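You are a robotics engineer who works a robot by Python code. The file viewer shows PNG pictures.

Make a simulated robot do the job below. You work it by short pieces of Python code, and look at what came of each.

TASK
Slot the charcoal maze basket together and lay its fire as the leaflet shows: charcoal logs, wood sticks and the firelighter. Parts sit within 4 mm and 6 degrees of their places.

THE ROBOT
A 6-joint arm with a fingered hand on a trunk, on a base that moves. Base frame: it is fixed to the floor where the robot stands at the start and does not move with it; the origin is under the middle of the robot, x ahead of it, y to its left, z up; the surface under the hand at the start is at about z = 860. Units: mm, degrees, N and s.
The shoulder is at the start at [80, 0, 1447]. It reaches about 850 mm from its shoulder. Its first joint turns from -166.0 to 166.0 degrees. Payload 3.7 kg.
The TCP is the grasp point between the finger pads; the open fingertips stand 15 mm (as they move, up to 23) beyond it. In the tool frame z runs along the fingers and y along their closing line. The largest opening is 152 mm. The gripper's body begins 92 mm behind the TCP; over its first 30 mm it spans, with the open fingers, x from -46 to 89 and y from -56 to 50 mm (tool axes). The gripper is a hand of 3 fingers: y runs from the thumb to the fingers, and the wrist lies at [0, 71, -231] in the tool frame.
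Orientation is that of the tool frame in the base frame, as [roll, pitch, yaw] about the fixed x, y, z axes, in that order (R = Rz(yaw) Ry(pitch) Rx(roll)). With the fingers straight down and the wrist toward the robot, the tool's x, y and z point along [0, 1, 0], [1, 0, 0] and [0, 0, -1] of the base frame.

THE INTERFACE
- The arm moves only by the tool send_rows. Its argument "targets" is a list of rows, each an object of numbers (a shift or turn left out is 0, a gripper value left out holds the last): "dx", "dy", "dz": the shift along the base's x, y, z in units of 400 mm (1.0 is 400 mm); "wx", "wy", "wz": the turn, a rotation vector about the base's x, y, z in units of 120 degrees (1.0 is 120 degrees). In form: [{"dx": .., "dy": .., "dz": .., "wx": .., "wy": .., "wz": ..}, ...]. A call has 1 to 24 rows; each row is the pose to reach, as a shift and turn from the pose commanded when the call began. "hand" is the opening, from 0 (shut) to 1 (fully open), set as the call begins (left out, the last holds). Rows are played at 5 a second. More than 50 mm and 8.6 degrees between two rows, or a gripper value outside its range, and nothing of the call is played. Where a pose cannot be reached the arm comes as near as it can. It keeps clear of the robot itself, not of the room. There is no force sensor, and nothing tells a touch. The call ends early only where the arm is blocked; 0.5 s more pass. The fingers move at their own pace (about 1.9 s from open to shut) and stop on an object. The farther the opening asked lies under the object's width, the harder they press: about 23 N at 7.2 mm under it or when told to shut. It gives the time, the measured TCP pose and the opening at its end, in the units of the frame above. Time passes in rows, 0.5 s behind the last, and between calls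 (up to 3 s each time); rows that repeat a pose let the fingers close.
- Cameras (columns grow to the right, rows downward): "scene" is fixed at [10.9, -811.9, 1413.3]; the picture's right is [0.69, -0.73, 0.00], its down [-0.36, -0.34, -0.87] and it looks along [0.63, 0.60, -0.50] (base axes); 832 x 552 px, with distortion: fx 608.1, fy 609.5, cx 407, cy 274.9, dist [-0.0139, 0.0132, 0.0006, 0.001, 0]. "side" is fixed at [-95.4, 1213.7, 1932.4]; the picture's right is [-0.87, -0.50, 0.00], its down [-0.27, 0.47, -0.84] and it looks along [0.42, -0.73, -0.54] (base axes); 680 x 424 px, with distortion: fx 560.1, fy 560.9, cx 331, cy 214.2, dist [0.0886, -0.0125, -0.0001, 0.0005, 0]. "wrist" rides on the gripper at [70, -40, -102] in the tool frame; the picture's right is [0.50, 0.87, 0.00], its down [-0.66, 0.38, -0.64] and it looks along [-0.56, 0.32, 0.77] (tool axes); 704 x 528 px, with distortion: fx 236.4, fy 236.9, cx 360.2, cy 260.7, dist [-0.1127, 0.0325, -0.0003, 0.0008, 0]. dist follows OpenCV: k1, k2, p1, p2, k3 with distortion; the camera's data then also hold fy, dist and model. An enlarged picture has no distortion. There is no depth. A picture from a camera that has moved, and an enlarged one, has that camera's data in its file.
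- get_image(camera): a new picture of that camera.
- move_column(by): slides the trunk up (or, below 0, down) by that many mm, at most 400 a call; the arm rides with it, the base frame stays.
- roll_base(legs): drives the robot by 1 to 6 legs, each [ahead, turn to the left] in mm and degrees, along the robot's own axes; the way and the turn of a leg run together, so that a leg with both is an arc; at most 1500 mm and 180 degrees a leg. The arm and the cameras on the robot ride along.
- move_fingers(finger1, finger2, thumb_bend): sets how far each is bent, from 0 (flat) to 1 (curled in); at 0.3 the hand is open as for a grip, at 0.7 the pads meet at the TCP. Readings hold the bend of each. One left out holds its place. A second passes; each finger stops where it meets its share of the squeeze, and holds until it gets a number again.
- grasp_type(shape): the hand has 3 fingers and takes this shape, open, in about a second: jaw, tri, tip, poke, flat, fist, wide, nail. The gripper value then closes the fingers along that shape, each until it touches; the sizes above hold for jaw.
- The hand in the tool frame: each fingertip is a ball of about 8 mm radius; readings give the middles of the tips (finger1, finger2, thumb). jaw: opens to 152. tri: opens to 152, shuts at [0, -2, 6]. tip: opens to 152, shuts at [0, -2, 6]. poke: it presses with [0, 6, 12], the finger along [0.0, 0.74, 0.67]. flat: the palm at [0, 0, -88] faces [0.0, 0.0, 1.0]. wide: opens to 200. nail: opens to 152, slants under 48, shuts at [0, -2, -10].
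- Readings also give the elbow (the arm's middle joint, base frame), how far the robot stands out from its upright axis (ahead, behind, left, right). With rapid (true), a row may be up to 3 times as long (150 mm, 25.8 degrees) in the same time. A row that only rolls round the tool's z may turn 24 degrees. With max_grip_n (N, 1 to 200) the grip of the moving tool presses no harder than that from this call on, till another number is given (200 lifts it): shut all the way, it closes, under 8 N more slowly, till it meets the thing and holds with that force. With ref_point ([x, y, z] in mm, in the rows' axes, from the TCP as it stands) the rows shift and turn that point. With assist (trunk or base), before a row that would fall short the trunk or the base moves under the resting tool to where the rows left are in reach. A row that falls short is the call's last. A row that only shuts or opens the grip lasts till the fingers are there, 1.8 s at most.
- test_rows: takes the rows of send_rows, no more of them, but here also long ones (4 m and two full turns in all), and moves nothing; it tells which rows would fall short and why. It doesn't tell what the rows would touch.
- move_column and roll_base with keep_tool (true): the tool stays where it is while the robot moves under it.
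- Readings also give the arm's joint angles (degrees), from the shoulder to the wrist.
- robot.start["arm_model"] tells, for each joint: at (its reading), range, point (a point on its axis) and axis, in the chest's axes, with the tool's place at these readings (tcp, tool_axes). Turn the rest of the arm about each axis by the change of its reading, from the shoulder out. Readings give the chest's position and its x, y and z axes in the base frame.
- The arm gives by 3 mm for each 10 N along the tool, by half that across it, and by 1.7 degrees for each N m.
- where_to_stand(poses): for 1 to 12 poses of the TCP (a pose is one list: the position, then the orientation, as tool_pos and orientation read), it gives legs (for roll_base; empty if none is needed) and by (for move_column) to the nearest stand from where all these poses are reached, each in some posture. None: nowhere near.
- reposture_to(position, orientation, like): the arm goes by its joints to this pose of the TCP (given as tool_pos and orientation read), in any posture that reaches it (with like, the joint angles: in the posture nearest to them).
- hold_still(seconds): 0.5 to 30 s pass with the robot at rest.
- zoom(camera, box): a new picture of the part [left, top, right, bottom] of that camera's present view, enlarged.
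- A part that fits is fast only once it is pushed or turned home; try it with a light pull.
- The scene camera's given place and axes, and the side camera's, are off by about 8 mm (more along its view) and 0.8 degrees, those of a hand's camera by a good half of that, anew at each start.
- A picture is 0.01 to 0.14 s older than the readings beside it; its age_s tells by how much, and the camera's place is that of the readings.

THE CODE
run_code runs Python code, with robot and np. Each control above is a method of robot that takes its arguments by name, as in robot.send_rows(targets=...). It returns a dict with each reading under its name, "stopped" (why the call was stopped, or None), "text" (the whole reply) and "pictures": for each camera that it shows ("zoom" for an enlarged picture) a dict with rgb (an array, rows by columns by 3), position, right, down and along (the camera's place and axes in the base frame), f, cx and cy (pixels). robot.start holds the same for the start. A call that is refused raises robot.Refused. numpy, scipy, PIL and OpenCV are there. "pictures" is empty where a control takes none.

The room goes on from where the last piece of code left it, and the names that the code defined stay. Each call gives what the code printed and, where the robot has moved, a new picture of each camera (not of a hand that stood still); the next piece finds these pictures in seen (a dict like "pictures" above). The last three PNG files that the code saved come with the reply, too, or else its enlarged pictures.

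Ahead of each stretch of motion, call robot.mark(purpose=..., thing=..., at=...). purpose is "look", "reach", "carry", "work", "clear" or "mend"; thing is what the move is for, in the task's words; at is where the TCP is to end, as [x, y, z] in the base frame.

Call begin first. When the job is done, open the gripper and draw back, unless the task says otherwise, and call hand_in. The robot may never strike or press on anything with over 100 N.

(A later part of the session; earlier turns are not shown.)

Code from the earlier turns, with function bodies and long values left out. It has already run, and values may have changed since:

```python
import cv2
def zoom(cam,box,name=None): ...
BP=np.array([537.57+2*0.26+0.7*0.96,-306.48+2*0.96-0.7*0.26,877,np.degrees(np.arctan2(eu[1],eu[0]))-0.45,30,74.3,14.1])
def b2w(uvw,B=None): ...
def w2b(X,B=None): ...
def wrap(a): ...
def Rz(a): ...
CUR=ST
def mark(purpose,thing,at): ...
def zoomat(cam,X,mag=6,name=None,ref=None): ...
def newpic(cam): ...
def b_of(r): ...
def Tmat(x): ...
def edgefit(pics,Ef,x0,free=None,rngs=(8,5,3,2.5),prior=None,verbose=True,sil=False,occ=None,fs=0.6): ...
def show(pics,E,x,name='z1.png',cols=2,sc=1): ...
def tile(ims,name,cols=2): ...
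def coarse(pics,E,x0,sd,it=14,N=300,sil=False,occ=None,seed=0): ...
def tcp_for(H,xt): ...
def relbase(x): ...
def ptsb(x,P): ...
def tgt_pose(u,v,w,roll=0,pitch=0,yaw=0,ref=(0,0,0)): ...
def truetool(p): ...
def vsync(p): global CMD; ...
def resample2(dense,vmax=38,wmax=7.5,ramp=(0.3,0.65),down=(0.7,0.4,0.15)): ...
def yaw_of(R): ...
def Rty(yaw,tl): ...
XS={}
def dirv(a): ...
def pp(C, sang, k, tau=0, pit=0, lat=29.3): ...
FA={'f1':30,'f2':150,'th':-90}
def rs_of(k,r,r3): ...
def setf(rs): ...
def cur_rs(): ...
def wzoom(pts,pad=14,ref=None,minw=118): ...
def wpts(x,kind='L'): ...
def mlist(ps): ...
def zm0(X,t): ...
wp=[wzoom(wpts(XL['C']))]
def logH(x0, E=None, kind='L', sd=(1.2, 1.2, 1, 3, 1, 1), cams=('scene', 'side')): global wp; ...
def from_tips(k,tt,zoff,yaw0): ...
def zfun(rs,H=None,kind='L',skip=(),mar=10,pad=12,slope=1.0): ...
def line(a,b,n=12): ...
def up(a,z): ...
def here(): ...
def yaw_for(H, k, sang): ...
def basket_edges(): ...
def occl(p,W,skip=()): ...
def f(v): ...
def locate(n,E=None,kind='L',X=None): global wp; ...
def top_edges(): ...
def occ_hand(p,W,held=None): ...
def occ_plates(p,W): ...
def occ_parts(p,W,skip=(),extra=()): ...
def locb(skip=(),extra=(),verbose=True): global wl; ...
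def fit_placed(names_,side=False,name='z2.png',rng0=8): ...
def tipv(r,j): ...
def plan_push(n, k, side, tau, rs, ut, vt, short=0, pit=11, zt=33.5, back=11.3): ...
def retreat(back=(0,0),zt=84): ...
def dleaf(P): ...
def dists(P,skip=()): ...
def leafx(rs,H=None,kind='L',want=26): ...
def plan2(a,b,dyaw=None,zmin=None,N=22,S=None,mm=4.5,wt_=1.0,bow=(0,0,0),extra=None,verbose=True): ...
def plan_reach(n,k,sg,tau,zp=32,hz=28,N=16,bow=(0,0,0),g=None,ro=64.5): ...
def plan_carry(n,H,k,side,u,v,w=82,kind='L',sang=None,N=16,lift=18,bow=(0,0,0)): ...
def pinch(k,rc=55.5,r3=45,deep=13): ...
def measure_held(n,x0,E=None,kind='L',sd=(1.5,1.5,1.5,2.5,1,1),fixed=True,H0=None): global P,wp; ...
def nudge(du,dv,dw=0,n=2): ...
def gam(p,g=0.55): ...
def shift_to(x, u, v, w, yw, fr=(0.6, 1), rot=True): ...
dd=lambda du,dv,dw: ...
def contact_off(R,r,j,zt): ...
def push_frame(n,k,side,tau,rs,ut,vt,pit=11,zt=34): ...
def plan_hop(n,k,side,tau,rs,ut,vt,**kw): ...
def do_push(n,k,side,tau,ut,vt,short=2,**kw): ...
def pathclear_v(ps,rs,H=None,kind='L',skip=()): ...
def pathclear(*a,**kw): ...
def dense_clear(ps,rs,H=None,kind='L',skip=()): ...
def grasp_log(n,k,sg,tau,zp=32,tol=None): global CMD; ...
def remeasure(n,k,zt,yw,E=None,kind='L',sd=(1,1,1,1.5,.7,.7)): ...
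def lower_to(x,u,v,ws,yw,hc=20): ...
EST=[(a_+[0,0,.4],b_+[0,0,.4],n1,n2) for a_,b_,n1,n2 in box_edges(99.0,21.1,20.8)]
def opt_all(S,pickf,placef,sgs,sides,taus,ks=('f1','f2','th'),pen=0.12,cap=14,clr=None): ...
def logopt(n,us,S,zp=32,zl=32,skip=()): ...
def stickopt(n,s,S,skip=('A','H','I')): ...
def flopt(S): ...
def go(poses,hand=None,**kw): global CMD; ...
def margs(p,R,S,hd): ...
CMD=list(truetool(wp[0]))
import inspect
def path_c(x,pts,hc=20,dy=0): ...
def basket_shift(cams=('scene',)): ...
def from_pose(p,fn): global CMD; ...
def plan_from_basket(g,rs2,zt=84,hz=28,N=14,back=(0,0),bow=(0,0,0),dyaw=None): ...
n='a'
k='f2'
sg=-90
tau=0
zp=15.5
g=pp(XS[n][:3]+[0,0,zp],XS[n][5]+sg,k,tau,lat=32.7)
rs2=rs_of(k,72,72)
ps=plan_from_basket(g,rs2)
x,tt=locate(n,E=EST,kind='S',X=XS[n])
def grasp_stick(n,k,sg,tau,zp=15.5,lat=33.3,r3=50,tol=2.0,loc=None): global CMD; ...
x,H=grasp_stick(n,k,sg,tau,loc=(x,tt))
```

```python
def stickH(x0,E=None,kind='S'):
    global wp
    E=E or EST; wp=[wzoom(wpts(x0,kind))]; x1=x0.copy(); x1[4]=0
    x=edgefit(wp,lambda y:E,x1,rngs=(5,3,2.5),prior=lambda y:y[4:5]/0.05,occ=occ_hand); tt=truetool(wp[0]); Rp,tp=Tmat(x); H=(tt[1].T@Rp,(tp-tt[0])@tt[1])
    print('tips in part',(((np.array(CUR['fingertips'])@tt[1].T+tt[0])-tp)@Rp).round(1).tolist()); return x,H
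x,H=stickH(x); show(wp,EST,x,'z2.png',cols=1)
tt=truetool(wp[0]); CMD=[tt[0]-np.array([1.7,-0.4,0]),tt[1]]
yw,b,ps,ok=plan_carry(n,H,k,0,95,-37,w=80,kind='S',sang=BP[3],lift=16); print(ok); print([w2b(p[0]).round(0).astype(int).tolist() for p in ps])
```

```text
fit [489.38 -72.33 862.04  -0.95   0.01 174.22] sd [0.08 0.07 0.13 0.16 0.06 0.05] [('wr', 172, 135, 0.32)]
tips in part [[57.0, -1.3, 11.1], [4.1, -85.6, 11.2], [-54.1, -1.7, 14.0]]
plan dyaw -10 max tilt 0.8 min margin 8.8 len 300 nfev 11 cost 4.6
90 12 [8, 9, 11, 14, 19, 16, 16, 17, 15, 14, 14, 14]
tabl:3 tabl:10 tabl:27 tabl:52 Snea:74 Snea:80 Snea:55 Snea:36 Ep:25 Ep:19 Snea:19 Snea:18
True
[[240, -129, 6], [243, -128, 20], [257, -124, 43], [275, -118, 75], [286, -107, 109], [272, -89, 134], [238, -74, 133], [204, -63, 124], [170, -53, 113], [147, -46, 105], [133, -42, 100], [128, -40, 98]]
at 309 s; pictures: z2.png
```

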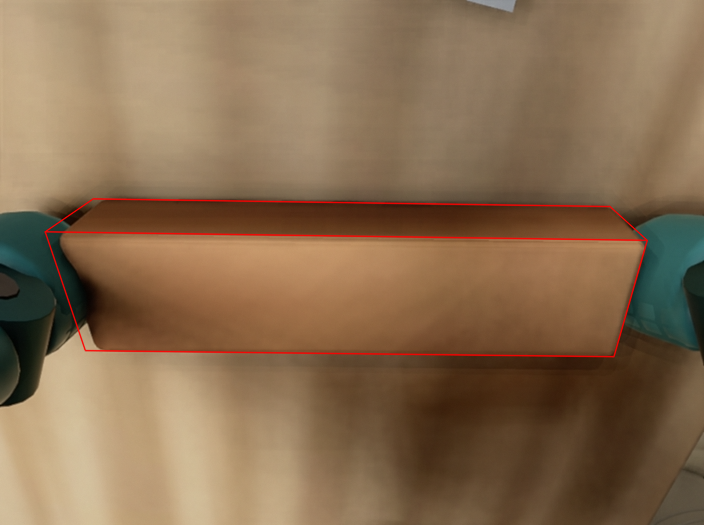

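```python
def arc(a,b,ztop,lift=20,r0=0.15,r1=0.85,rise=0.55,drop=0.2,bow=(0,0,0),n=80,dyaw=None):
    # straight lift, then a Bezier arc to b; ztop = TCP height of the control points
    p0=a[0]+[0,0,lift]; p3=b[0]; d=p3-p0
    p1=np.r_[p0[:2]+d[:2]*(1-rise)*0.0,ztop]+np.array(bow); p2=np.r_[p3[:2]-d[:2]*drop,max(ztop-8,p3[2])]+np.array(bow)
    ya,ta=yaw_of(a[1]); yb,tb=yaw_of(b[1]); dy=wrap(yb-ya) if dyaw is None else wrap(yb-ya-dyaw)+dyaw; out=line(a,(p0,a[1]))[:-1]
    for t in np.linspace(0,1,n):
        s=np.clip((t-r0)/(r1-r0),0,1); s=s*s*(3-2*s)*0.5+s*0.5
        out.append(((1-t)**3*p0+3*t*(1-t)**2*p1+3*t*t*(1-t)*p2+t**3*p3,Rty(ya+dy*s,np.array(ta)*(1-s)+np.array(tb)*s)))
    return out
def chk(ps,rs,H=None,kind='L',skip=()):
    pc=' '.join(dense_clear(ps,rs,H,kind,skip=skip)); ml=mlist(ps); print(len(ps),ml); print(pc); print([w2b(p[0]).round(0).astype(int).tolist() for p in ps]); return '-' not in pc and min(ml)>=2
x0=from_tips(k,tt,15.0,174.2); Rp,tp=Tmat(x0); H=(tt[1].T@Rp,(tp-tt[0])@tt[1])
b=tcp_for(H,tgt_pose(95,-37,78,yaw=yw)); rs=cur_rs()
ps=resample2(arc(here(),b,b[0][2]+22,lift=30),ramp=(0.15,0.4,0.75)); ok=chk(ps,rs,H,'S',(n,)); print(ok)
```

```text
10 [8, 8, 8, 9, 10, 10, 11, 13, 14, 14]
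tabl:0 tabl:7 tabl:24 Snea:30 Snea:9 Snea:8 Ep:15 Ep:15 Snea:18 D0:18
[[240, -129, 5], [240, -129, 19], [240, -128, 44], [230, -121, 75], [210, -105, 96], [185, -85, 105], [159, -64, 107], [141, -50, 104], [130, -42, 101], [127, -39, 99]]
True
at 309 s; pictures: none, as the robot has not moved
```

```python
ps=resample2(arc(here(),b,b[0][2]+28,lift=44),ramp=(0.15,0.4,0.75)); ok=chk(ps,rs,H,'S',(n,))
def meas_stick(n,x0,E=None,kind='S',sd=(1,1,1,1.5,.7,.7),cams=('scene',),name='z1.png'):
    # held or lying part, wrist camera (located on the basket) and scene camera together
    global wp
    E=E or EST; dc=locb(skip=(n,),extra=[(x0,kind)],verbose=False); wp=[wzoom(wpts(x0,kind))]; wp[0]['dc']=dc
    oc=lambda p,W:occ_hand(p,W)|occ_plates(p,W)|occ_parts(p,W,(n,)); tt=truetool(wp[0])
    x=coarse(wp,E,x0,sd,it=9,N=150,occ=oc); Pq=[zoomat(c,x0[:3]+[0,0,12]) for c in cams]
    x=edgefit(wp+Pq,lambda y:E,x,rngs=(5,3,2.5),occ=oc,prior=lambda y:(y-x0)/np.array([3,3,1.5,3,1,3]))
    Rp,tp=Tmat(x); H=(tt[1].T@Rp,(tp-tt[0])@tt[1])
    print('rel',relbase(x),'centre',ptsb(x,[(0,0,{'S':11,'F':14}[kind])])[0],'dc',dc.round(1),'true-CMD',tt[0]-CMD[0],'tips in part',(((np.array(CUR['fingertips'])@tt[1].T+tt[0])-tp)@Rp).round(1).tolist(),'tips',[w2b(tt[0]+tt[1]@np.array(t)).round(1).tolist() for t in CUR['fingertips']]); show(Pq+wp,E,x,name); return x,H
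def held_x0(n,k,zt,yw,x,kind='S'):
    dc=locb(skip=(n,),extra=[(x,kind)],verbose=False); return from_tips(k,truetool(wl[0]),zt,BP[3]+yw)
if ok:
    robot.mark(purpose='carry',thing='wood stick',at=[float(v) for v in b[0]])
    go(ps)
    x,H=meas_stick(n,held_x0(n,k,15,yw,tgt_pose(95,-37,78,yaw=yw)))
```

```text
10 [8, 8, 8, 9, 10, 10, 12, 13, 14, 14]
tabl:0 tabl:8 tabl:25 Snea:33 Snea:15 Snea:14 Ep:20 Snea:18 Snea:19 D0:18
[[240, -129, 6], [240, -129, 20], [240, -129, 46], [233, -123, 79], [213, -107, 102], [187, -86, 111], [159, -64, 111], [141, -50, 106], [130, -42, 101], [127, -39, 99]]
t 311.4 stopped None pos [ 544.  -172.8  979.9] err [ 1.24 -0.18  1.03] rot err [-0.12  0.27  0.35] w 96.4 tips [[53.9, 31.7, 7.1], [-45.4, 25.9, 5.9], [0.1, -65.5, 4.3]] q [-7.0, -8.4, 0.0, 122.7, -18.6, -78.8, -153.2] chest [194.0, -29.5, 1478.2]
Traceback (most recent call last):
  File "code204", line 17, in <module>
    x,H=meas_stick(n,held_x0(n,k,15,yw,tgt_pose(95,-37,78,yaw=yw)))
        ~~~~~~~~~~^^^^^^^^^^^^^^^^^^^^^^^^^^^^^^^^^^^^^^^^^^^^^^^^^
  File "code204", line 8, in meas_stick
    x=coarse(wp,E,x0,sd,it=9,N=150,occ=oc); Pq=[zoomat(c,x0[:3]+[0,0,12]) for c in cams]
                                                ~~~~~~^^^^^^^^^^^^^^^^^^^
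  File "code26", line 12, in zoomat
    ref=ref or (S0[cam] if cam!='wrist' else CUR['pictures']['wrist'] if CUR.get('pictures') and 'wrist' in CUR['pictures'] else newpic('wrist'))
                ~~^^^^^
IndexError: only integers, slices (`:`), ellipsis (`...`), numpy.newaxis (`None`) and integer or boolean arrays are valid indices
at 311 s; pictures: scene, wrist, side, 1363_zoom.png, 1364_zoom.png, 1366_zoom.png
```

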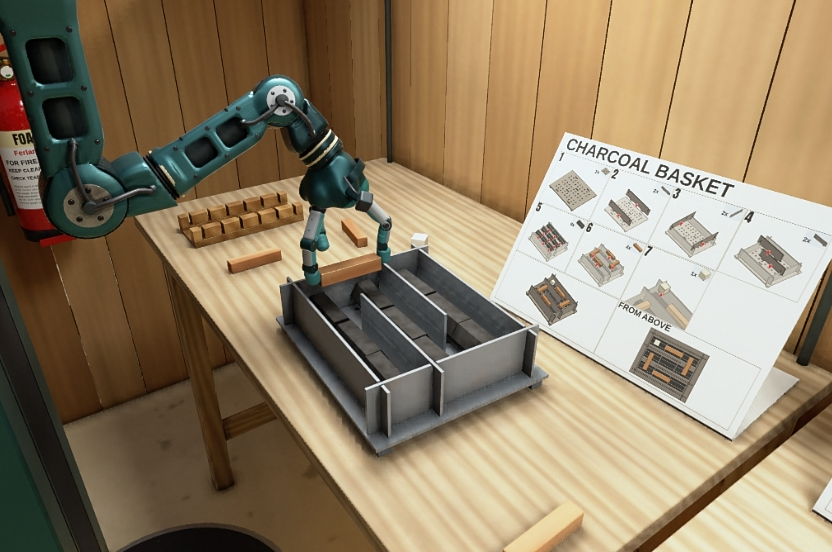

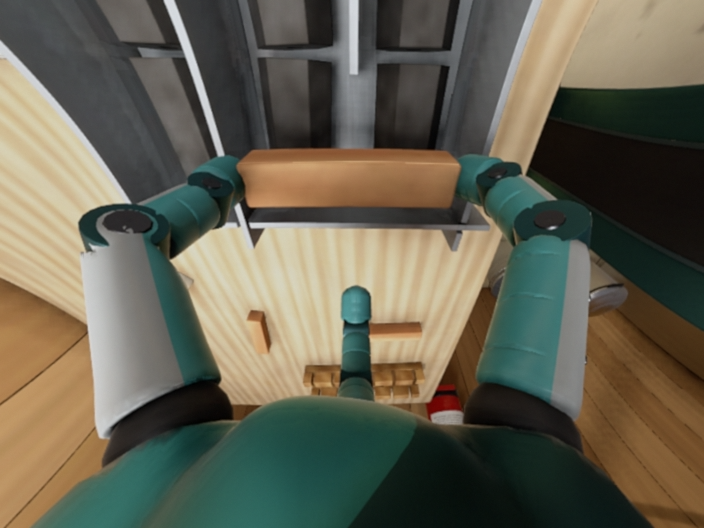

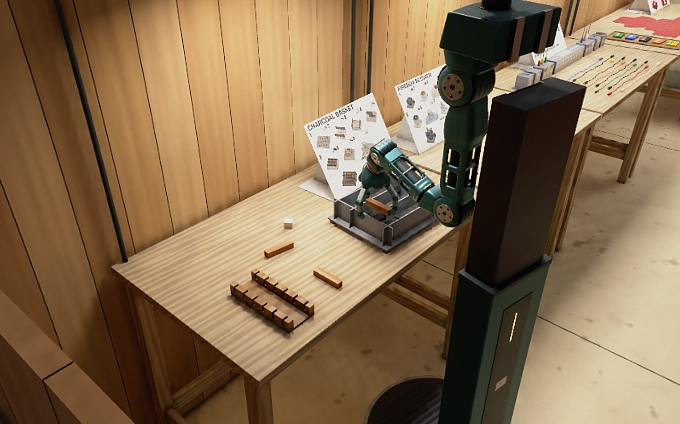

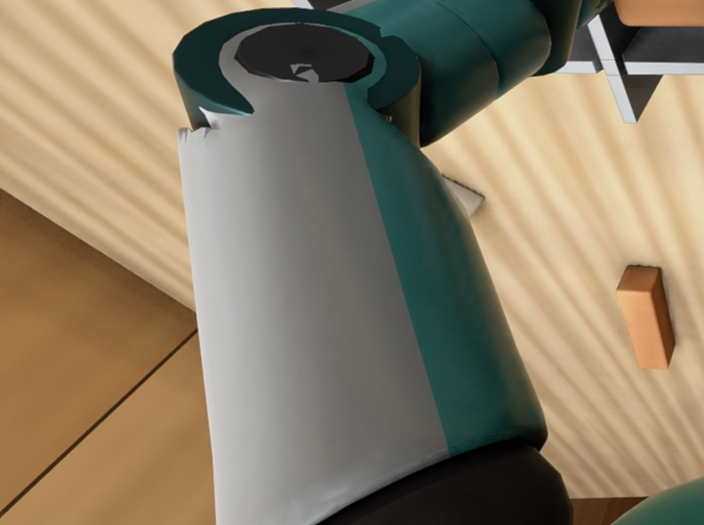

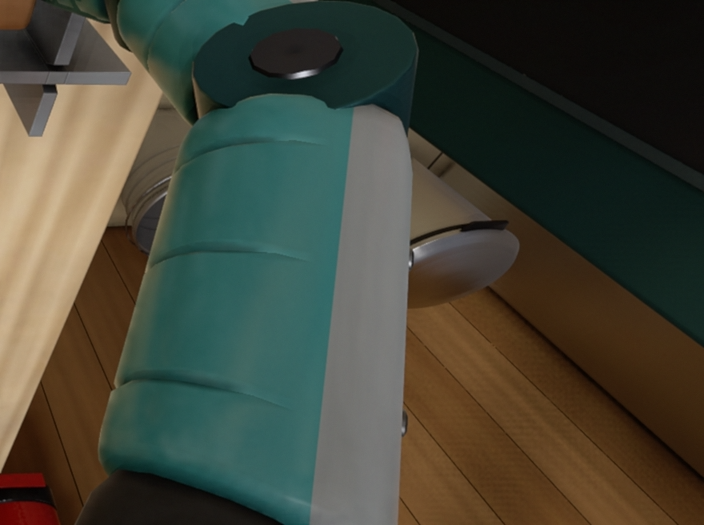

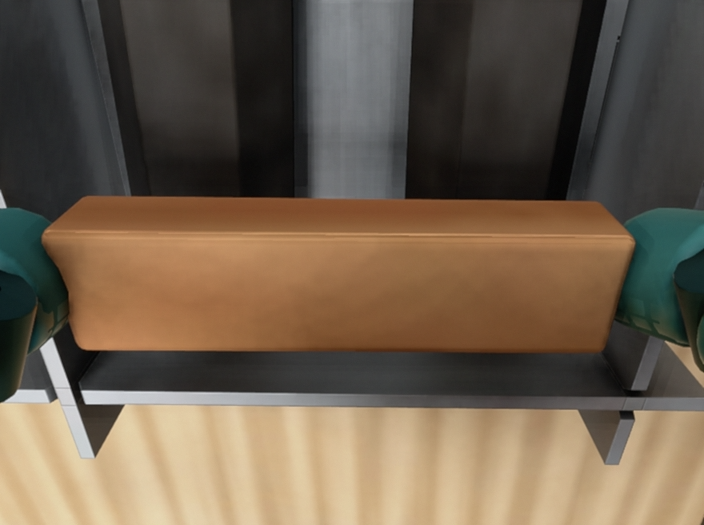

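```python
S0=robot.start['pictures']; print(S0.keys())
users=[nm for nm,f in list(globals().items()) if inspect.isfunction(f) and 'S0' in f.__code__.co_names]; print(users)
x,H=meas_stick(n,held_x0(n,k,15,yw,tgt_pose(95,-37,78,yaw=yw)))
```

```text
dict_keys(['scene', 'wrist', 'side'])
['zoomat']
fit [ 536.49 -202.94  959.9    -0.44    0.39  164.17] sd [0.11 0.05 0.08 0.12 0.15 0.07] [('wr', 172, 100, 0.37), ('sc', 147, 66, 0.77)]
rel [ 95.93 -36.35  79.81  -0.44   0.39  90.26] centre [ 95.84 -36.43  90.81] dc [ 2.5 -0.3  0.8  0.1 -0.1 -0.1] true-CMD [1.01 1.61 0.49] tips in part [[55.4, -1.0, 12.7], [2.3, -85.1, 12.8], [-55.7, -1.0, 14.9]] tips [[96.5, -91.9, 92.1], [180.9, -39.1, 93.3], [97.1, 19.2, 95.1]]
at 311 s; pictures: z1.png
```

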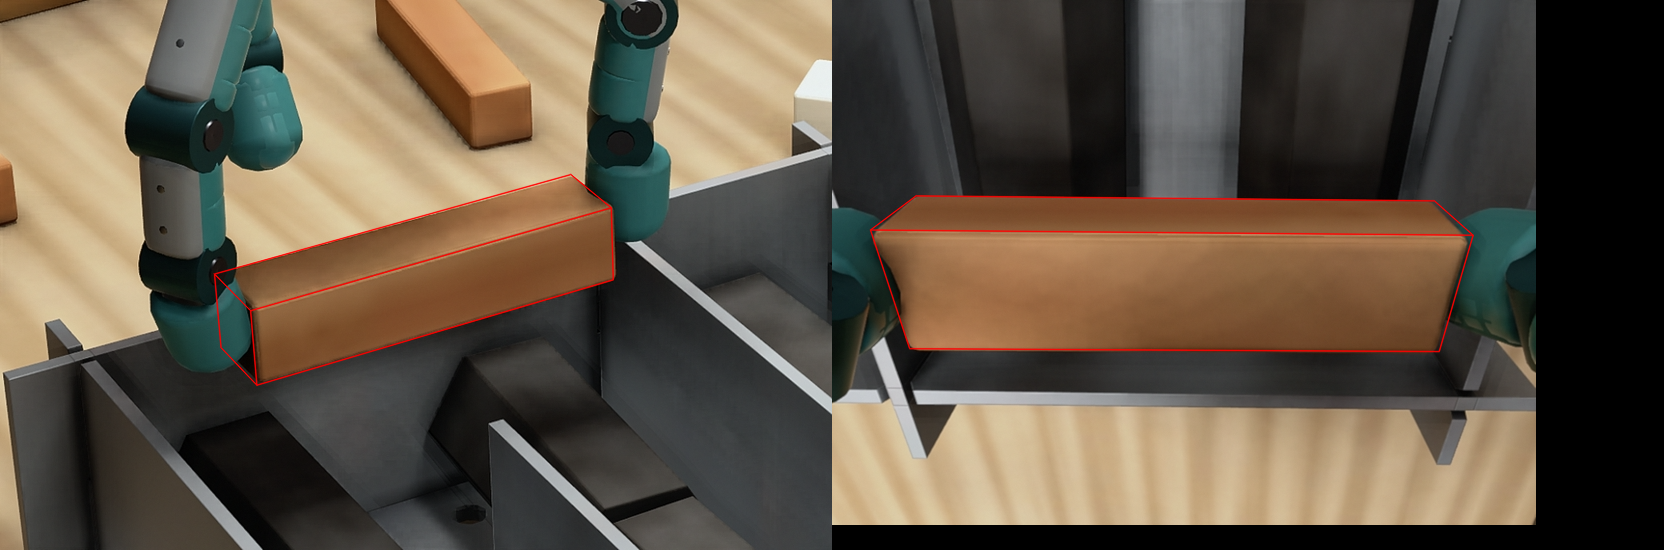

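```python
lower_to(x,95,-37,[73,60,49,44],yw,hc=11)
x,H=meas_stick(n,held_x0(n,k,14,yw,tgt_pose(95,-37,44,yaw=yw)))
```

```text
t 312.5 stopped None pos [ 542.5 -172.8  943.7] err [0.52 0.47 0.65] rot err [-0.19  0.2   0.35] w 96.4 tips [[53.9, 31.7, 7.1], [-45.4, 25.9, 5.9], [0.1, -65.5, 4.3]] q [-6.8, -10.2, 0.0, 116.5, -19.2, -71.1, -150.8] chest [194.1, -29.5, 1478.2]
fit [ 535.28 -204.4   925.36   -0.39    0.27  164.18] sd [0.1  0.04 0.06 0.11 0.13 0.06] [('wr', 172, 96, 0.32), ('sc', 146, 80, 0.4)]
rel [ 94.19 -37.1   45.28  -0.39   0.27  90.27] centre [ 94.12 -37.16  56.28] dc [ 1.7 -0.   0.3 -0.  -0.2 -0.1] true-CMD [0.27 0.86 1.89] tips in part [[55.8, -0.9, 12.7], [2.6, -85.0, 13.0], [-55.3, -0.9, 15.2]] tips [[94.8, -92.9, 57.7], [179.1, -40.2, 58.8], [95.3, 18.1, 60.8]]
at 313 s; pictures: scene, wrist, side, z1.png
```

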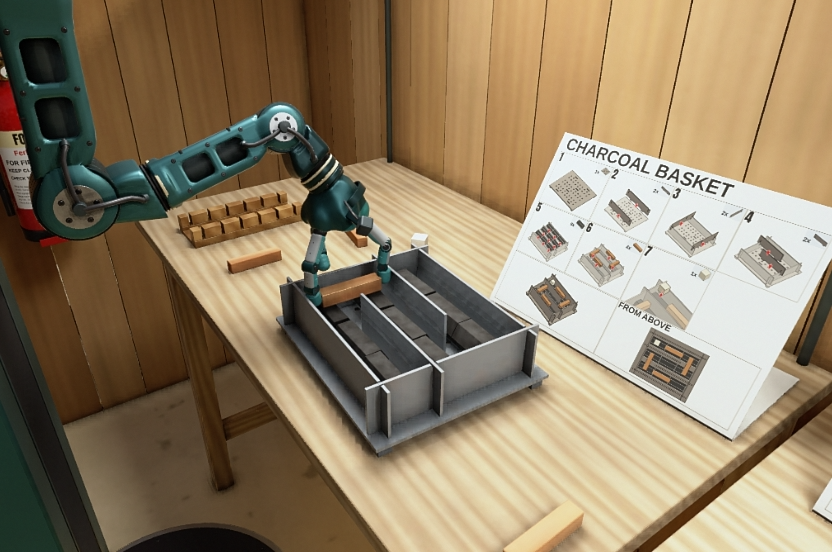

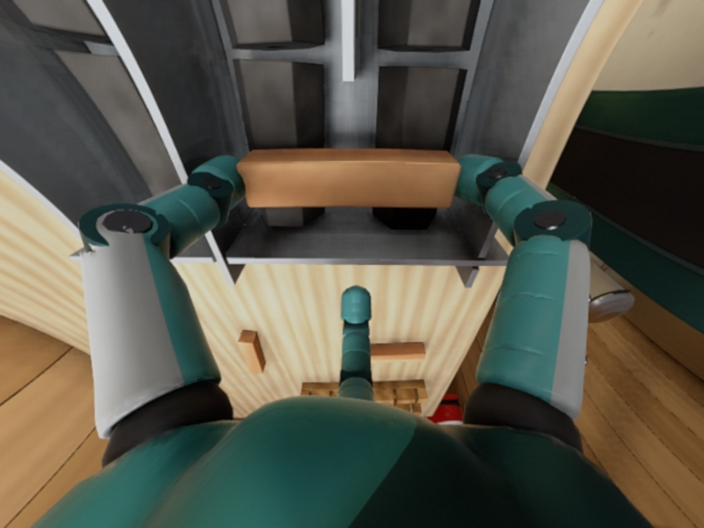

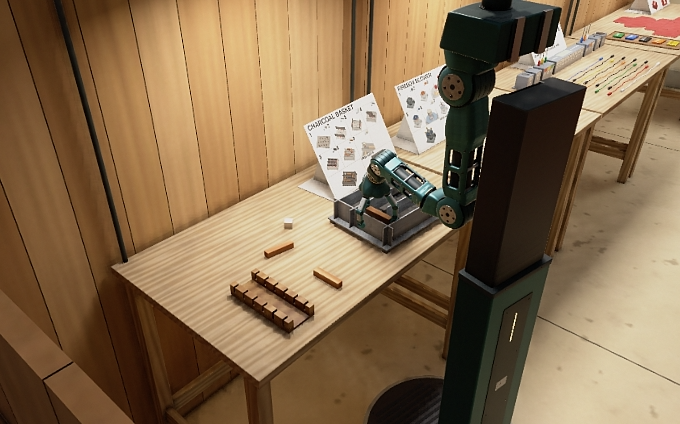

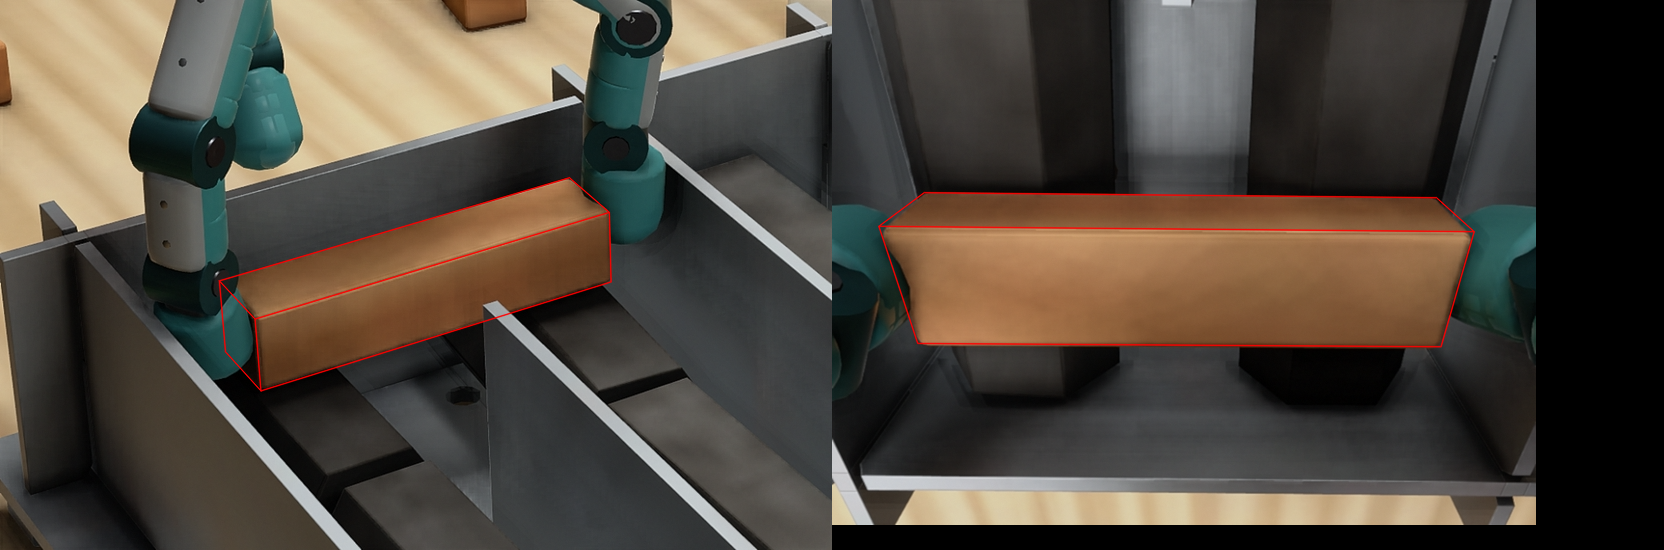

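```python
def set_down(x,u,v,w,yw,hc=11,fr=(0.65,1)):
    c=ptsb(x,[(0,0,hc)])[0]; d=b2w([u,v,w+hc])-b2w(c); dy=wrap(BP[3]+yw-x[5]); a=here(); C=b2w(c); dy=0 if abs(dy)<0.8 else dy
    go([(C+Rz(dy*t)@(a[0]-C)+d*[min(1,t*1.7),min(1,t*1.7),t],Rz(dy*t)@a[1]) for t in fr])
set_down(x,95.5,-37,39.6,yw)
x,H=meas_stick(n,held_x0(n,k,14,yw,tgt_pose(95,-37,40,yaw=yw)))
```

```text
t 313.2 stopped None pos [ 544.8 -171.7  940.1] err [2.28 0.29 2.72] rot err [-0.33  0.34  0.35] w 96.4 tips [[53.9, 31.7, 7.1], [-45.4, 25.9, 5.9], [0.1, -65.5, 4.3]] q [-7.4, -10.1, 0.0, 115.3, -19.9, -70.2, -149.8] chest [193.5, -29.4, 1478.3]
fit [ 535.67 -202.69  920.35   -1.24    1.21  164.05] sd [0.1  0.04 0.1  0.11 0.17 0.07] [('wr', 172, 122, 0.32), ('sc', 144, 55, 0.93)]
rel [ 95.94 -37.21  40.26  -1.24   1.21  90.14] centre [ 95.7  -37.44  51.26] dc [ 1.9 -0.1 -0.2  0.2 -0.1  0.1] true-CMD [0.99 0.92 1.9 ] tips in part [[54.7, -0.9, 13.1], [1.6, -85.0, 10.8], [-56.4, -1.1, 13.8]] tips [[96.5, -92.2, 52.2], [180.7, -39.3, 52.9], [96.8, 18.9, 55.3]]
at 313 s; pictures: scene, wrist, side, z1.png
```

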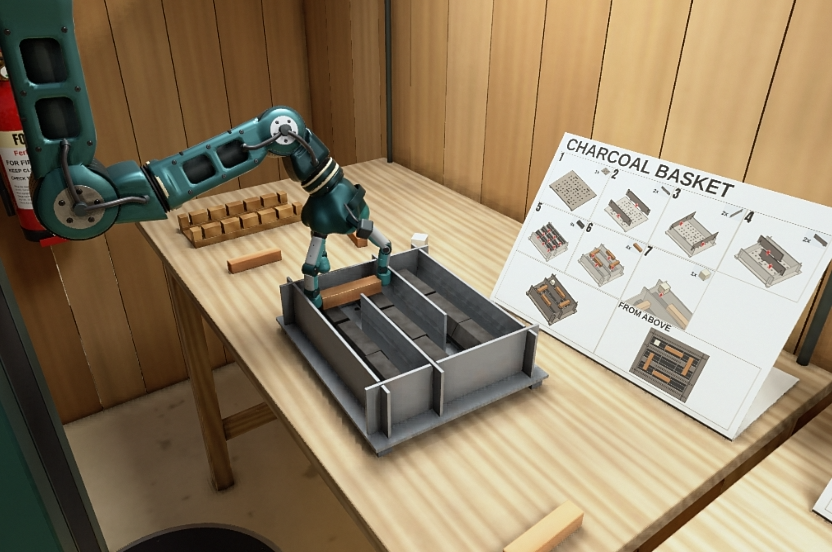

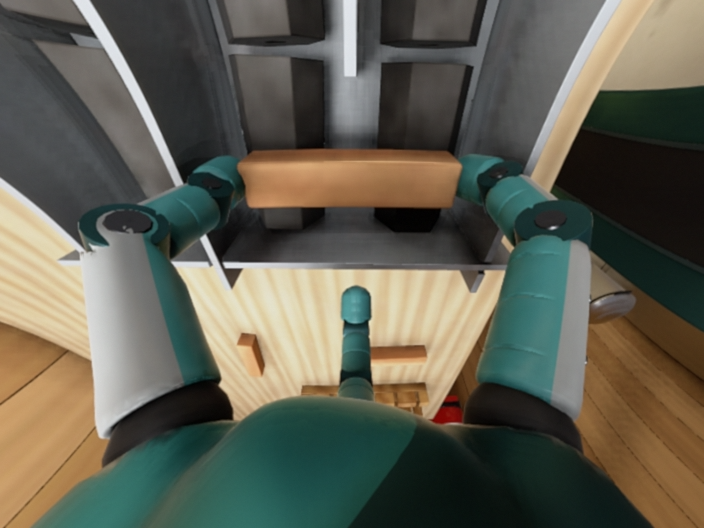

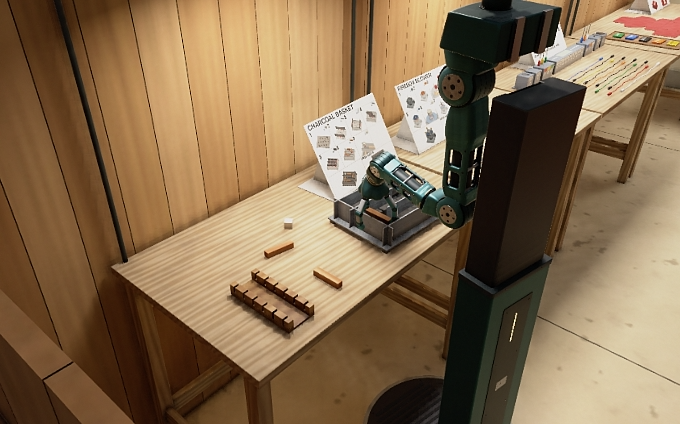

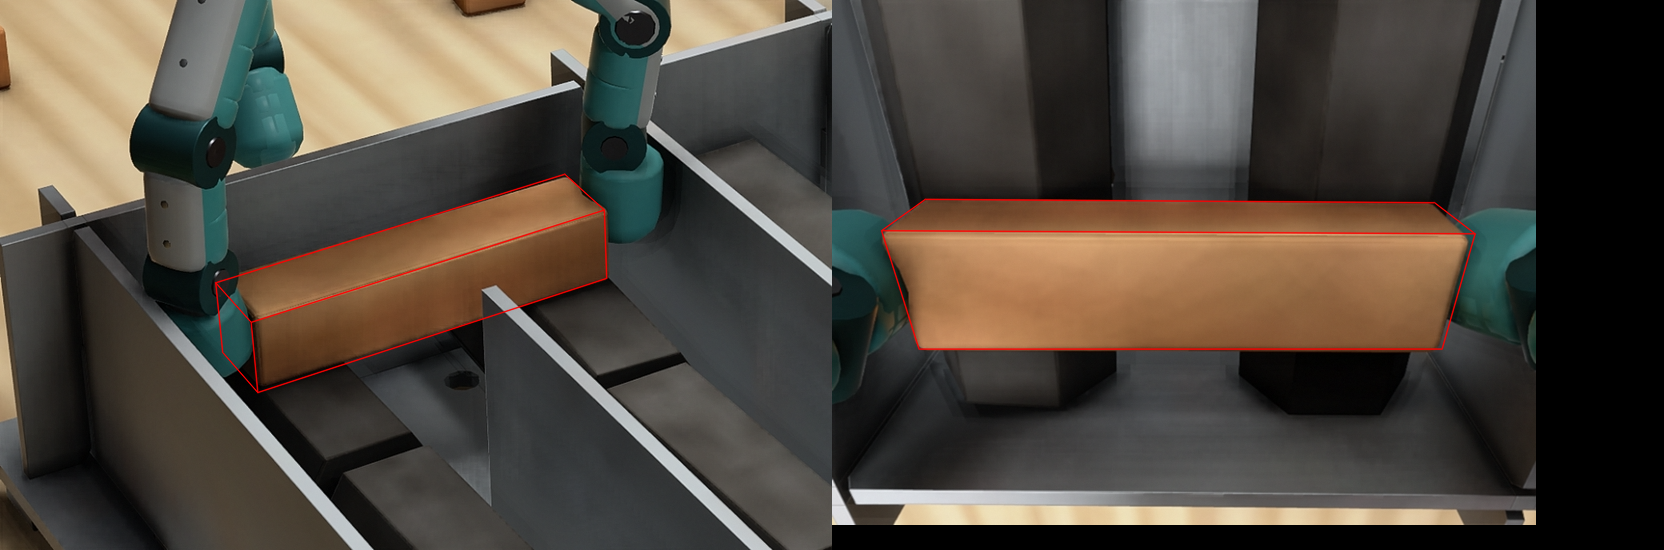

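```python
rs=cur_rs(); print(rs)
robot.mark(purpose='clear',thing='wood stick',at=[float(v) for v in here()[0]])
setf({'f1':rs['f1']+3,'th':rs['th']+2.5})
XS[n]=tgt_pose(95,-37,40,yaw=yw)
x,_=meas_stick(n,XS[n]); print(cur_rs())
```

```text
{'f1': 62.530792414617615, 'f2': 52.26825040117566, 'th': 65.50007633583338}
t 314.4 stopped None pos [ 542.7 -171.7  938.3] err [0.18 0.29 0.92] rot err [-0.26  0.41  0.35] w 107.8 tips [[55.8, 33.7, 6.2], [-45.4, 25.9, 5.9], [0.0, -76.3, 4.9]] q [-7.4, -10.3, 0.0, 115.3, -19.8, -70.1, -149.8] chest [192.0, -29.4, 1478.0]
[0.4, 0.47, 0.37] [65.2, 52.3, 76.3]
fit [ 537.52 -201.35  918.99   -3.46   -0.02  164.03] sd [0.11 0.08 0.06 0.2  0.11 0.07] [('wr', 172, 98, 0.28), ('sc', 142, 73, 0.19)]
rel [ 97.74 -35.8   38.91  -3.46  -0.02  90.12] centre [ 97.07 -35.79  49.89] dc [ 1.2 -0.6  2.8 -0.  -0.1 -0.1] true-CMD [ 0.16  3.5  -1.13] tips in part [[60.4, -0.9, 11.2], [5.0, -85.8, 6.0], [-62.9, 2.9, 12.6]] tips [[97.8, -96.2, 50.2], [183.0, -41.0, 50.0], [94.3, 27.1, 51.3]]
{'f1': 65.18688518406137, 'f2': 52.26825040117566, 'th': 76.3}
at 314 s; pictures: scene, wrist, side, z1.png
```

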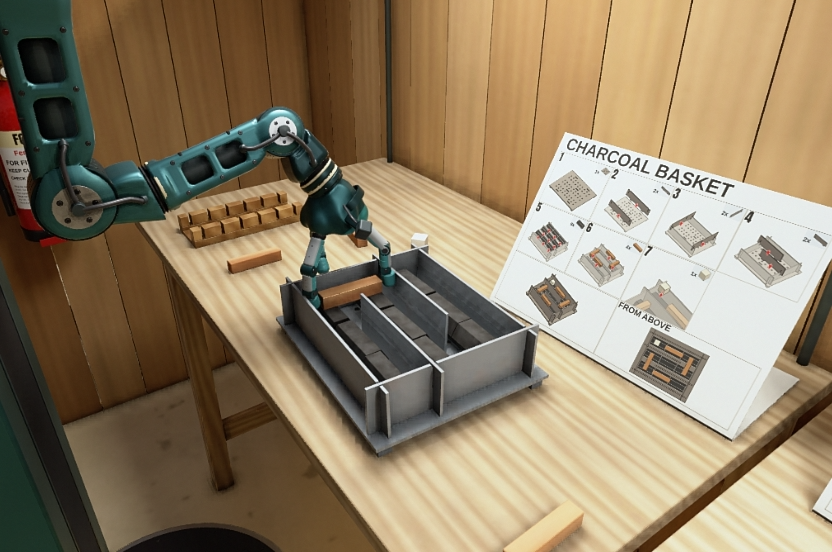

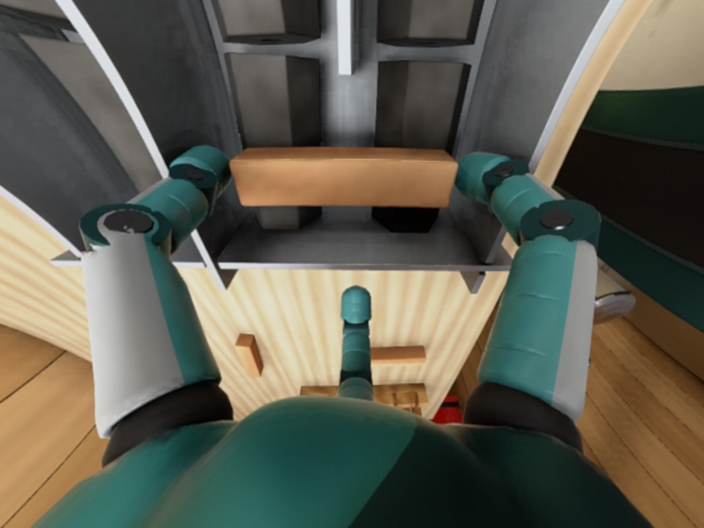

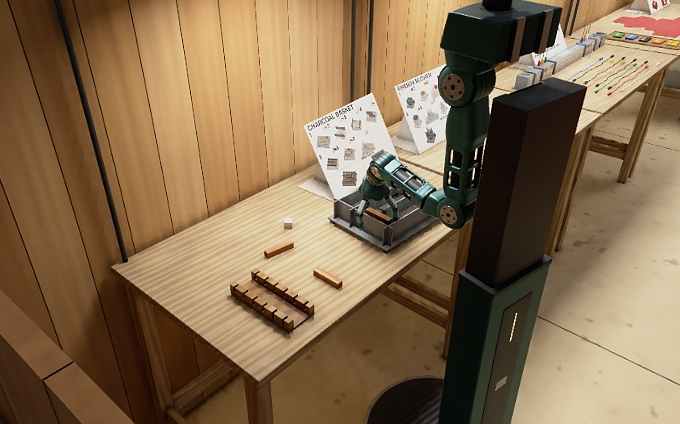

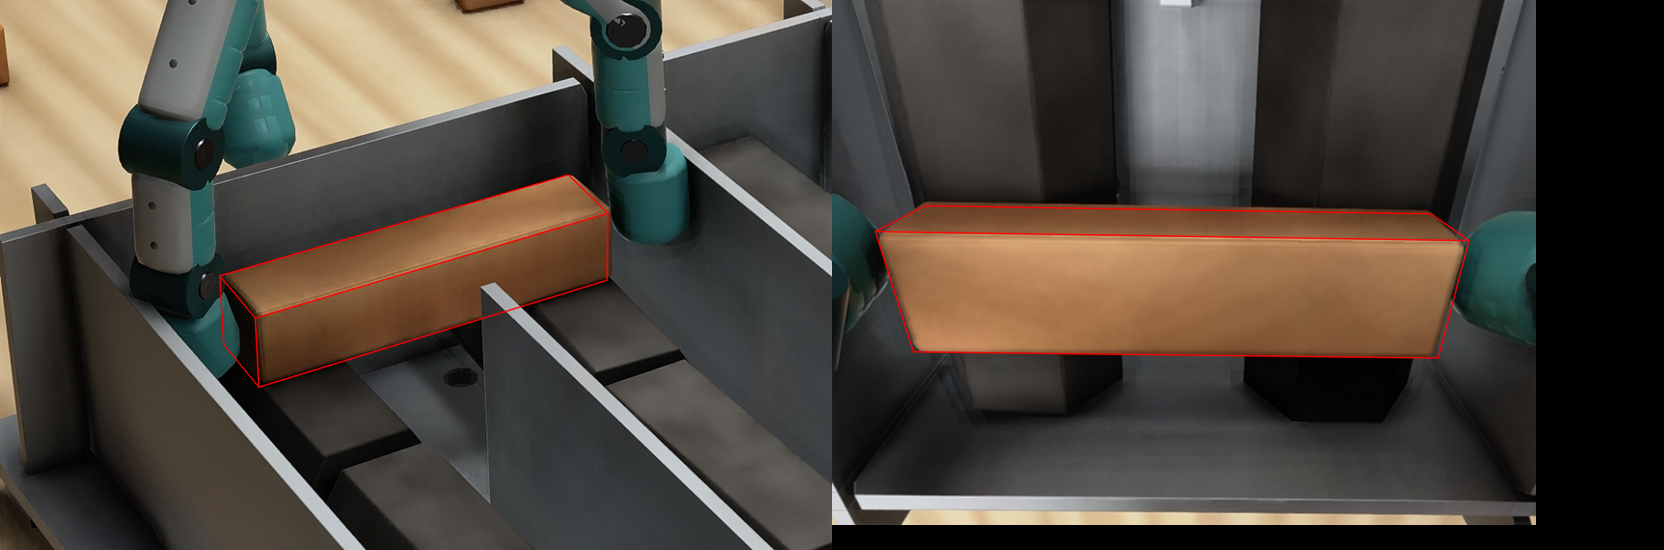

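```python
print(b_of(68),b_of(65.5)); print(CUR['text'])
xb=basket_shift()
```

```text
0.38421052631578945 0.3973684210526316
time: 314.4
tool_pos: [542.7, -171.7, 938.3]
orientation: [179.9, -0.3, -134.7]
width: 107.8
shape: fingers
bend: [0.4, 0.47, 0.37]
fingertips: [[55.8, 33.7, 6.2], [-45.4, 25.9, 5.9], [0.0, -76.3, 4.9]]
joint angles: [-7.4, -10.3, 0.0, 115.3, -19.8, -70.1, -149.8]
elbow: [243.1, -52.9, 1133.2]
trunk travel left (down, up): [-838.0, 2.0]
robot x, y, heading: [193.7, -31.9, -22.8]
stands out: [463.0, 268.0, 304.0, 304.0]
chest position: [192.0, -29.4, 1478.0]
chest axes: [[0.9227, -0.3855, 0.0009], [0.3855, 0.9227, -0.0001], [-0.0008, 0.0004, 1.0]]
fit [ 545.09 -305.84  950.08    0.      0.     -0.22] sd [0.05 0.06 0.03] [('sc', 570, 297, 0.49), ('sc', 605, 362, 0.45)]
basket shift uv [-0.56  0.44] yaw -0.21908213214208835
at 314 s; pictures: z1.png
```

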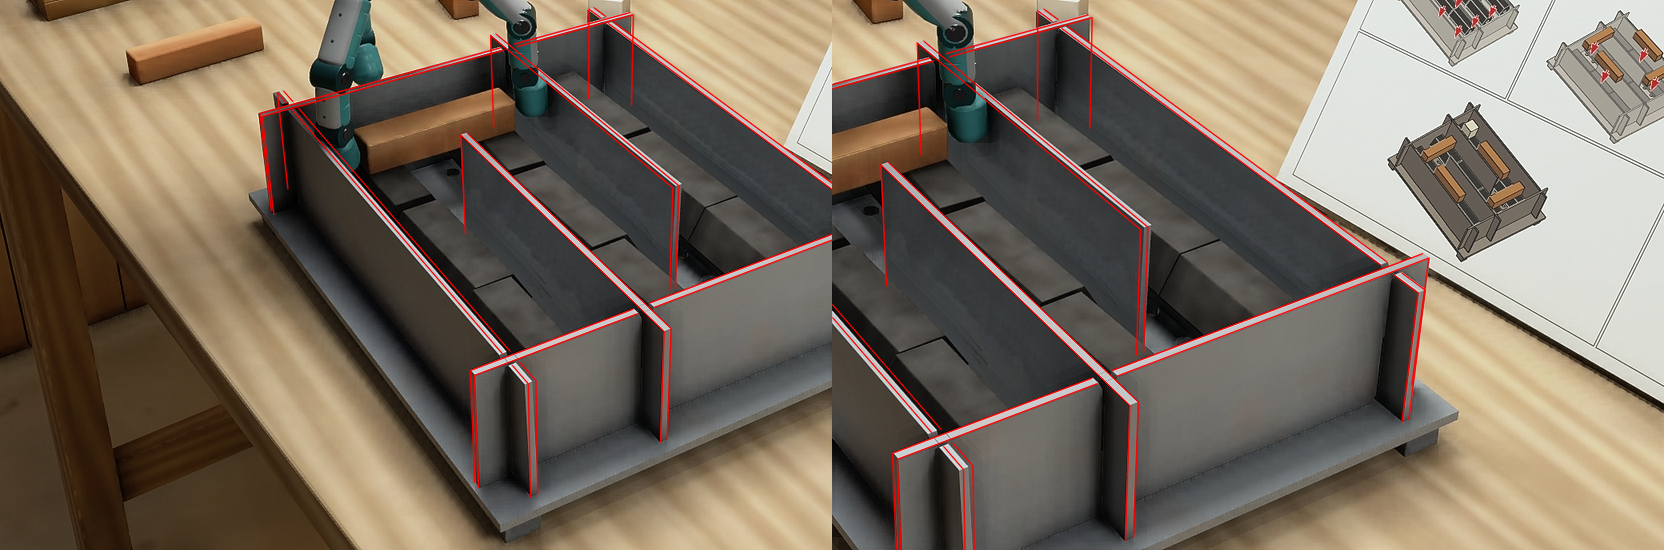

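```python
robot.mark(purpose='mend',thing='wood stick',at=[float(v) for v in here()[0]])
go([here()],hand=(67.4-8)/76)
x,_=meas_stick(n,XS[n]); print(cur_rs())
```

```text
t 315.9 stopped None pos [ 542.9 -172.   938.6] err [ 0.38 -0.01  1.22] rot err [-0.26  0.41  0.35] w 116.4 tips [[58.0, 33.9, 7.3], [-49.2, 27.4, 6.7], [0.4, -76.3, 6.0]] q [-7.4, -10.3, 0.0, 115.3, -19.9, -70.1, -149.8] chest [192.0, -29.5, 1478.0]
fit [ 538.49 -204.03  920.15   -1.33    1.36  163.76] sd [0.09 0.05 0.09 0.11 0.17 0.07] [('wr', 172, 122, 0.33), ('sc', 144, 53, 0.91)]
rel [ 95.43 -34.12  40.06  -1.33   1.36  89.85] centre [ 95.17 -34.38  51.06] dc [-0.6 -0.4  0.5  0.1  0.1 -0.1] true-CMD [1.27 1.34 0.93] tips in part [[61.3, 1.2, 12.8], [4.8, -90.0, 9.1], [-63.0, 2.8, 10.7]] tips [[94.1, -95.8, 51.4], [185.2, -38.9, 51.1], [92.2, 28.6, 52.2]]
{'f1': 67.18042869764973, 'f2': 56.3151844532183, 'th': 76.30104848558767}
at 316 s; pictures: scene, wrist, side, z1.png
```

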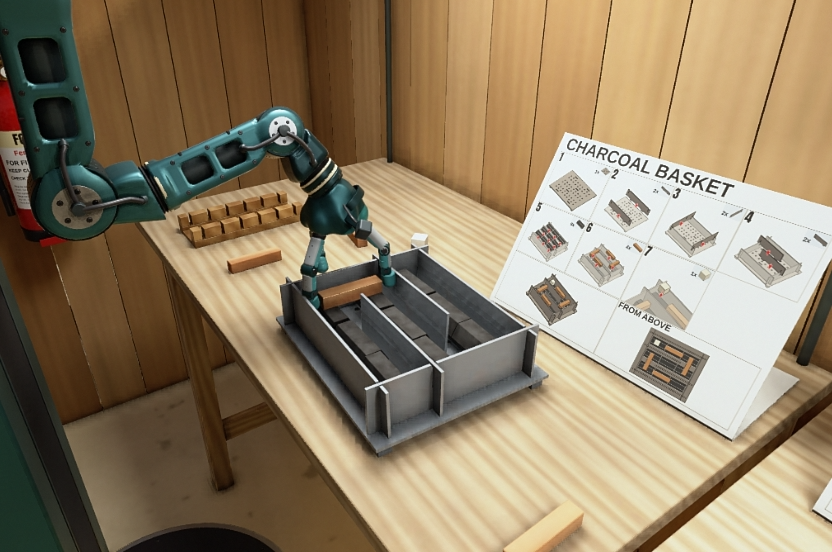

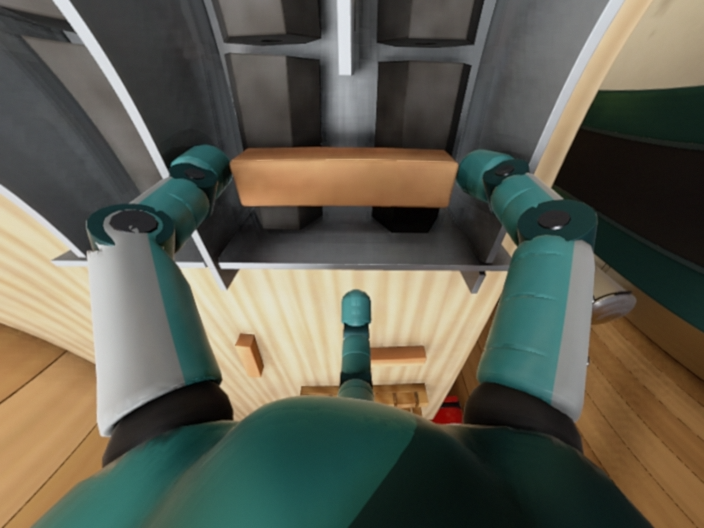

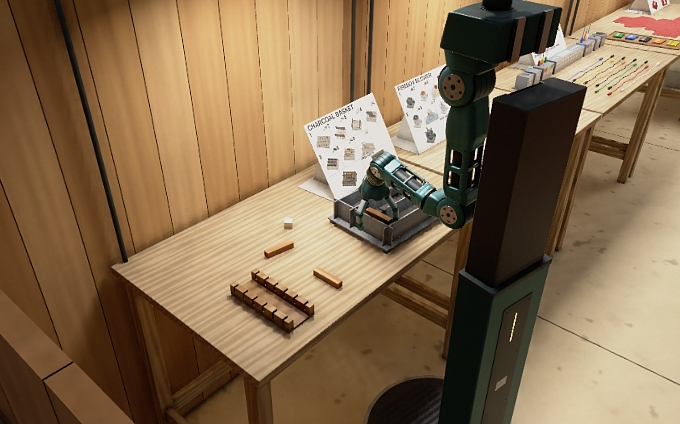

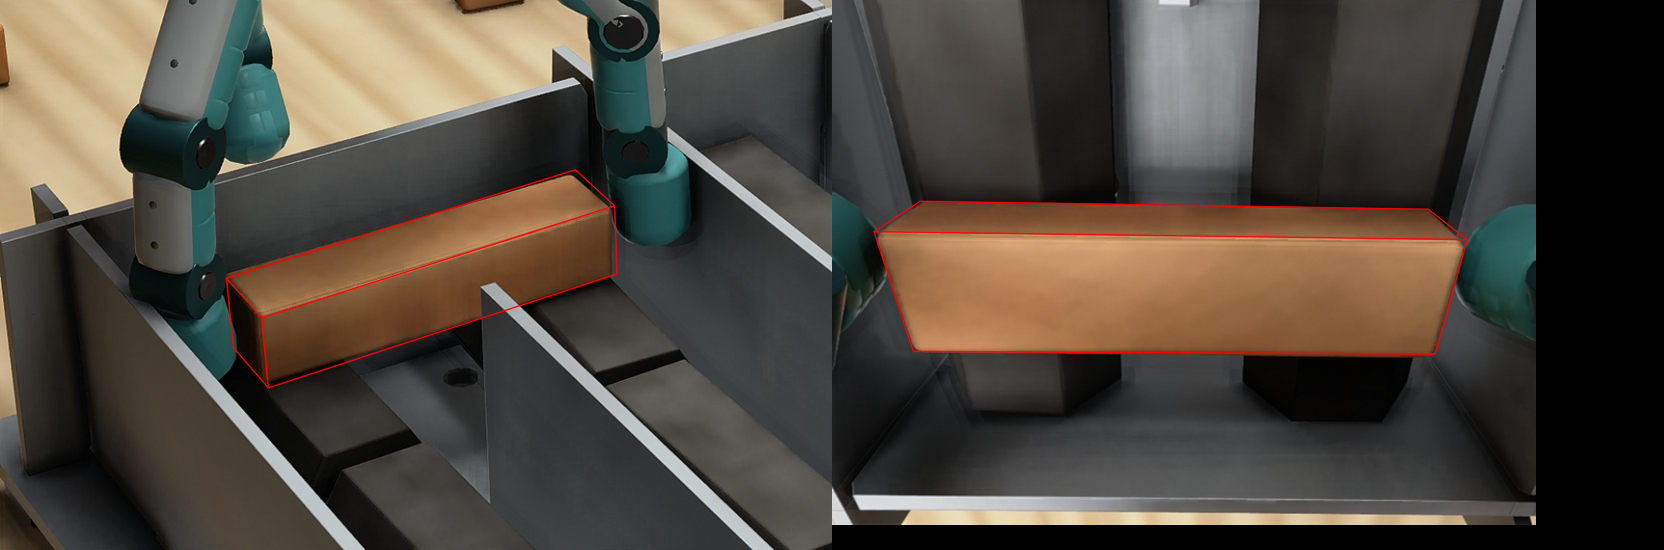

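```python
print(CUR['text'])
ims=[]
for c,X in (('scene',b2w([93,27,68])),('side',b2w([93,27,68])),('scene',b2w([95,-98,68])),('side',b2w([95,-98,68]))):
    p=zoomat(c,X,mag=10); ims.append(cv2.resize(p['rgb'],(832,550)))
ims.append(cv2.resize(zoom('wrist',[130,120,290,240])['rgb'],(832,550))); ims.append(cv2.resize(zoom('wrist',[430,120,590,240])['rgb'],(832,550)))
tile(ims,'z1.png',cols=2)
```

```text
time: 315.9
tool_pos: [542.9, -172.0, 938.6]
orientation: [179.9, -0.3, -134.7]
width: 116.4
shape: jaw
bend: [0.39, 0.45, 0.36]
fingertips: [[58.0, 33.9, 7.3], [-49.2, 27.4, 6.7], [0.4, -76.3, 6.0]]
joint angles: [-7.4, -10.3, 0.0, 115.3, -19.9, -70.1, -149.8]
elbow: [243.1, -52.9, 1133.2]
joints allow a turn about the tool's z of: [70.0, -10.0]
trunk travel left (down, up): [-838.0, 2.0]
robot x, y, heading: [193.7, -31.9, -22.8]
stands out: [462.0, 268.0, 304.0, 304.0]
chest position: [192.0, -29.5, 1478.0]
chest axes: [[0.9227, -0.3855, 0.0008], [0.3855, 0.9227, 0.0], [-0.0008, 0.0004, 1.0]]
at 316 s; pictures: z1.png
```

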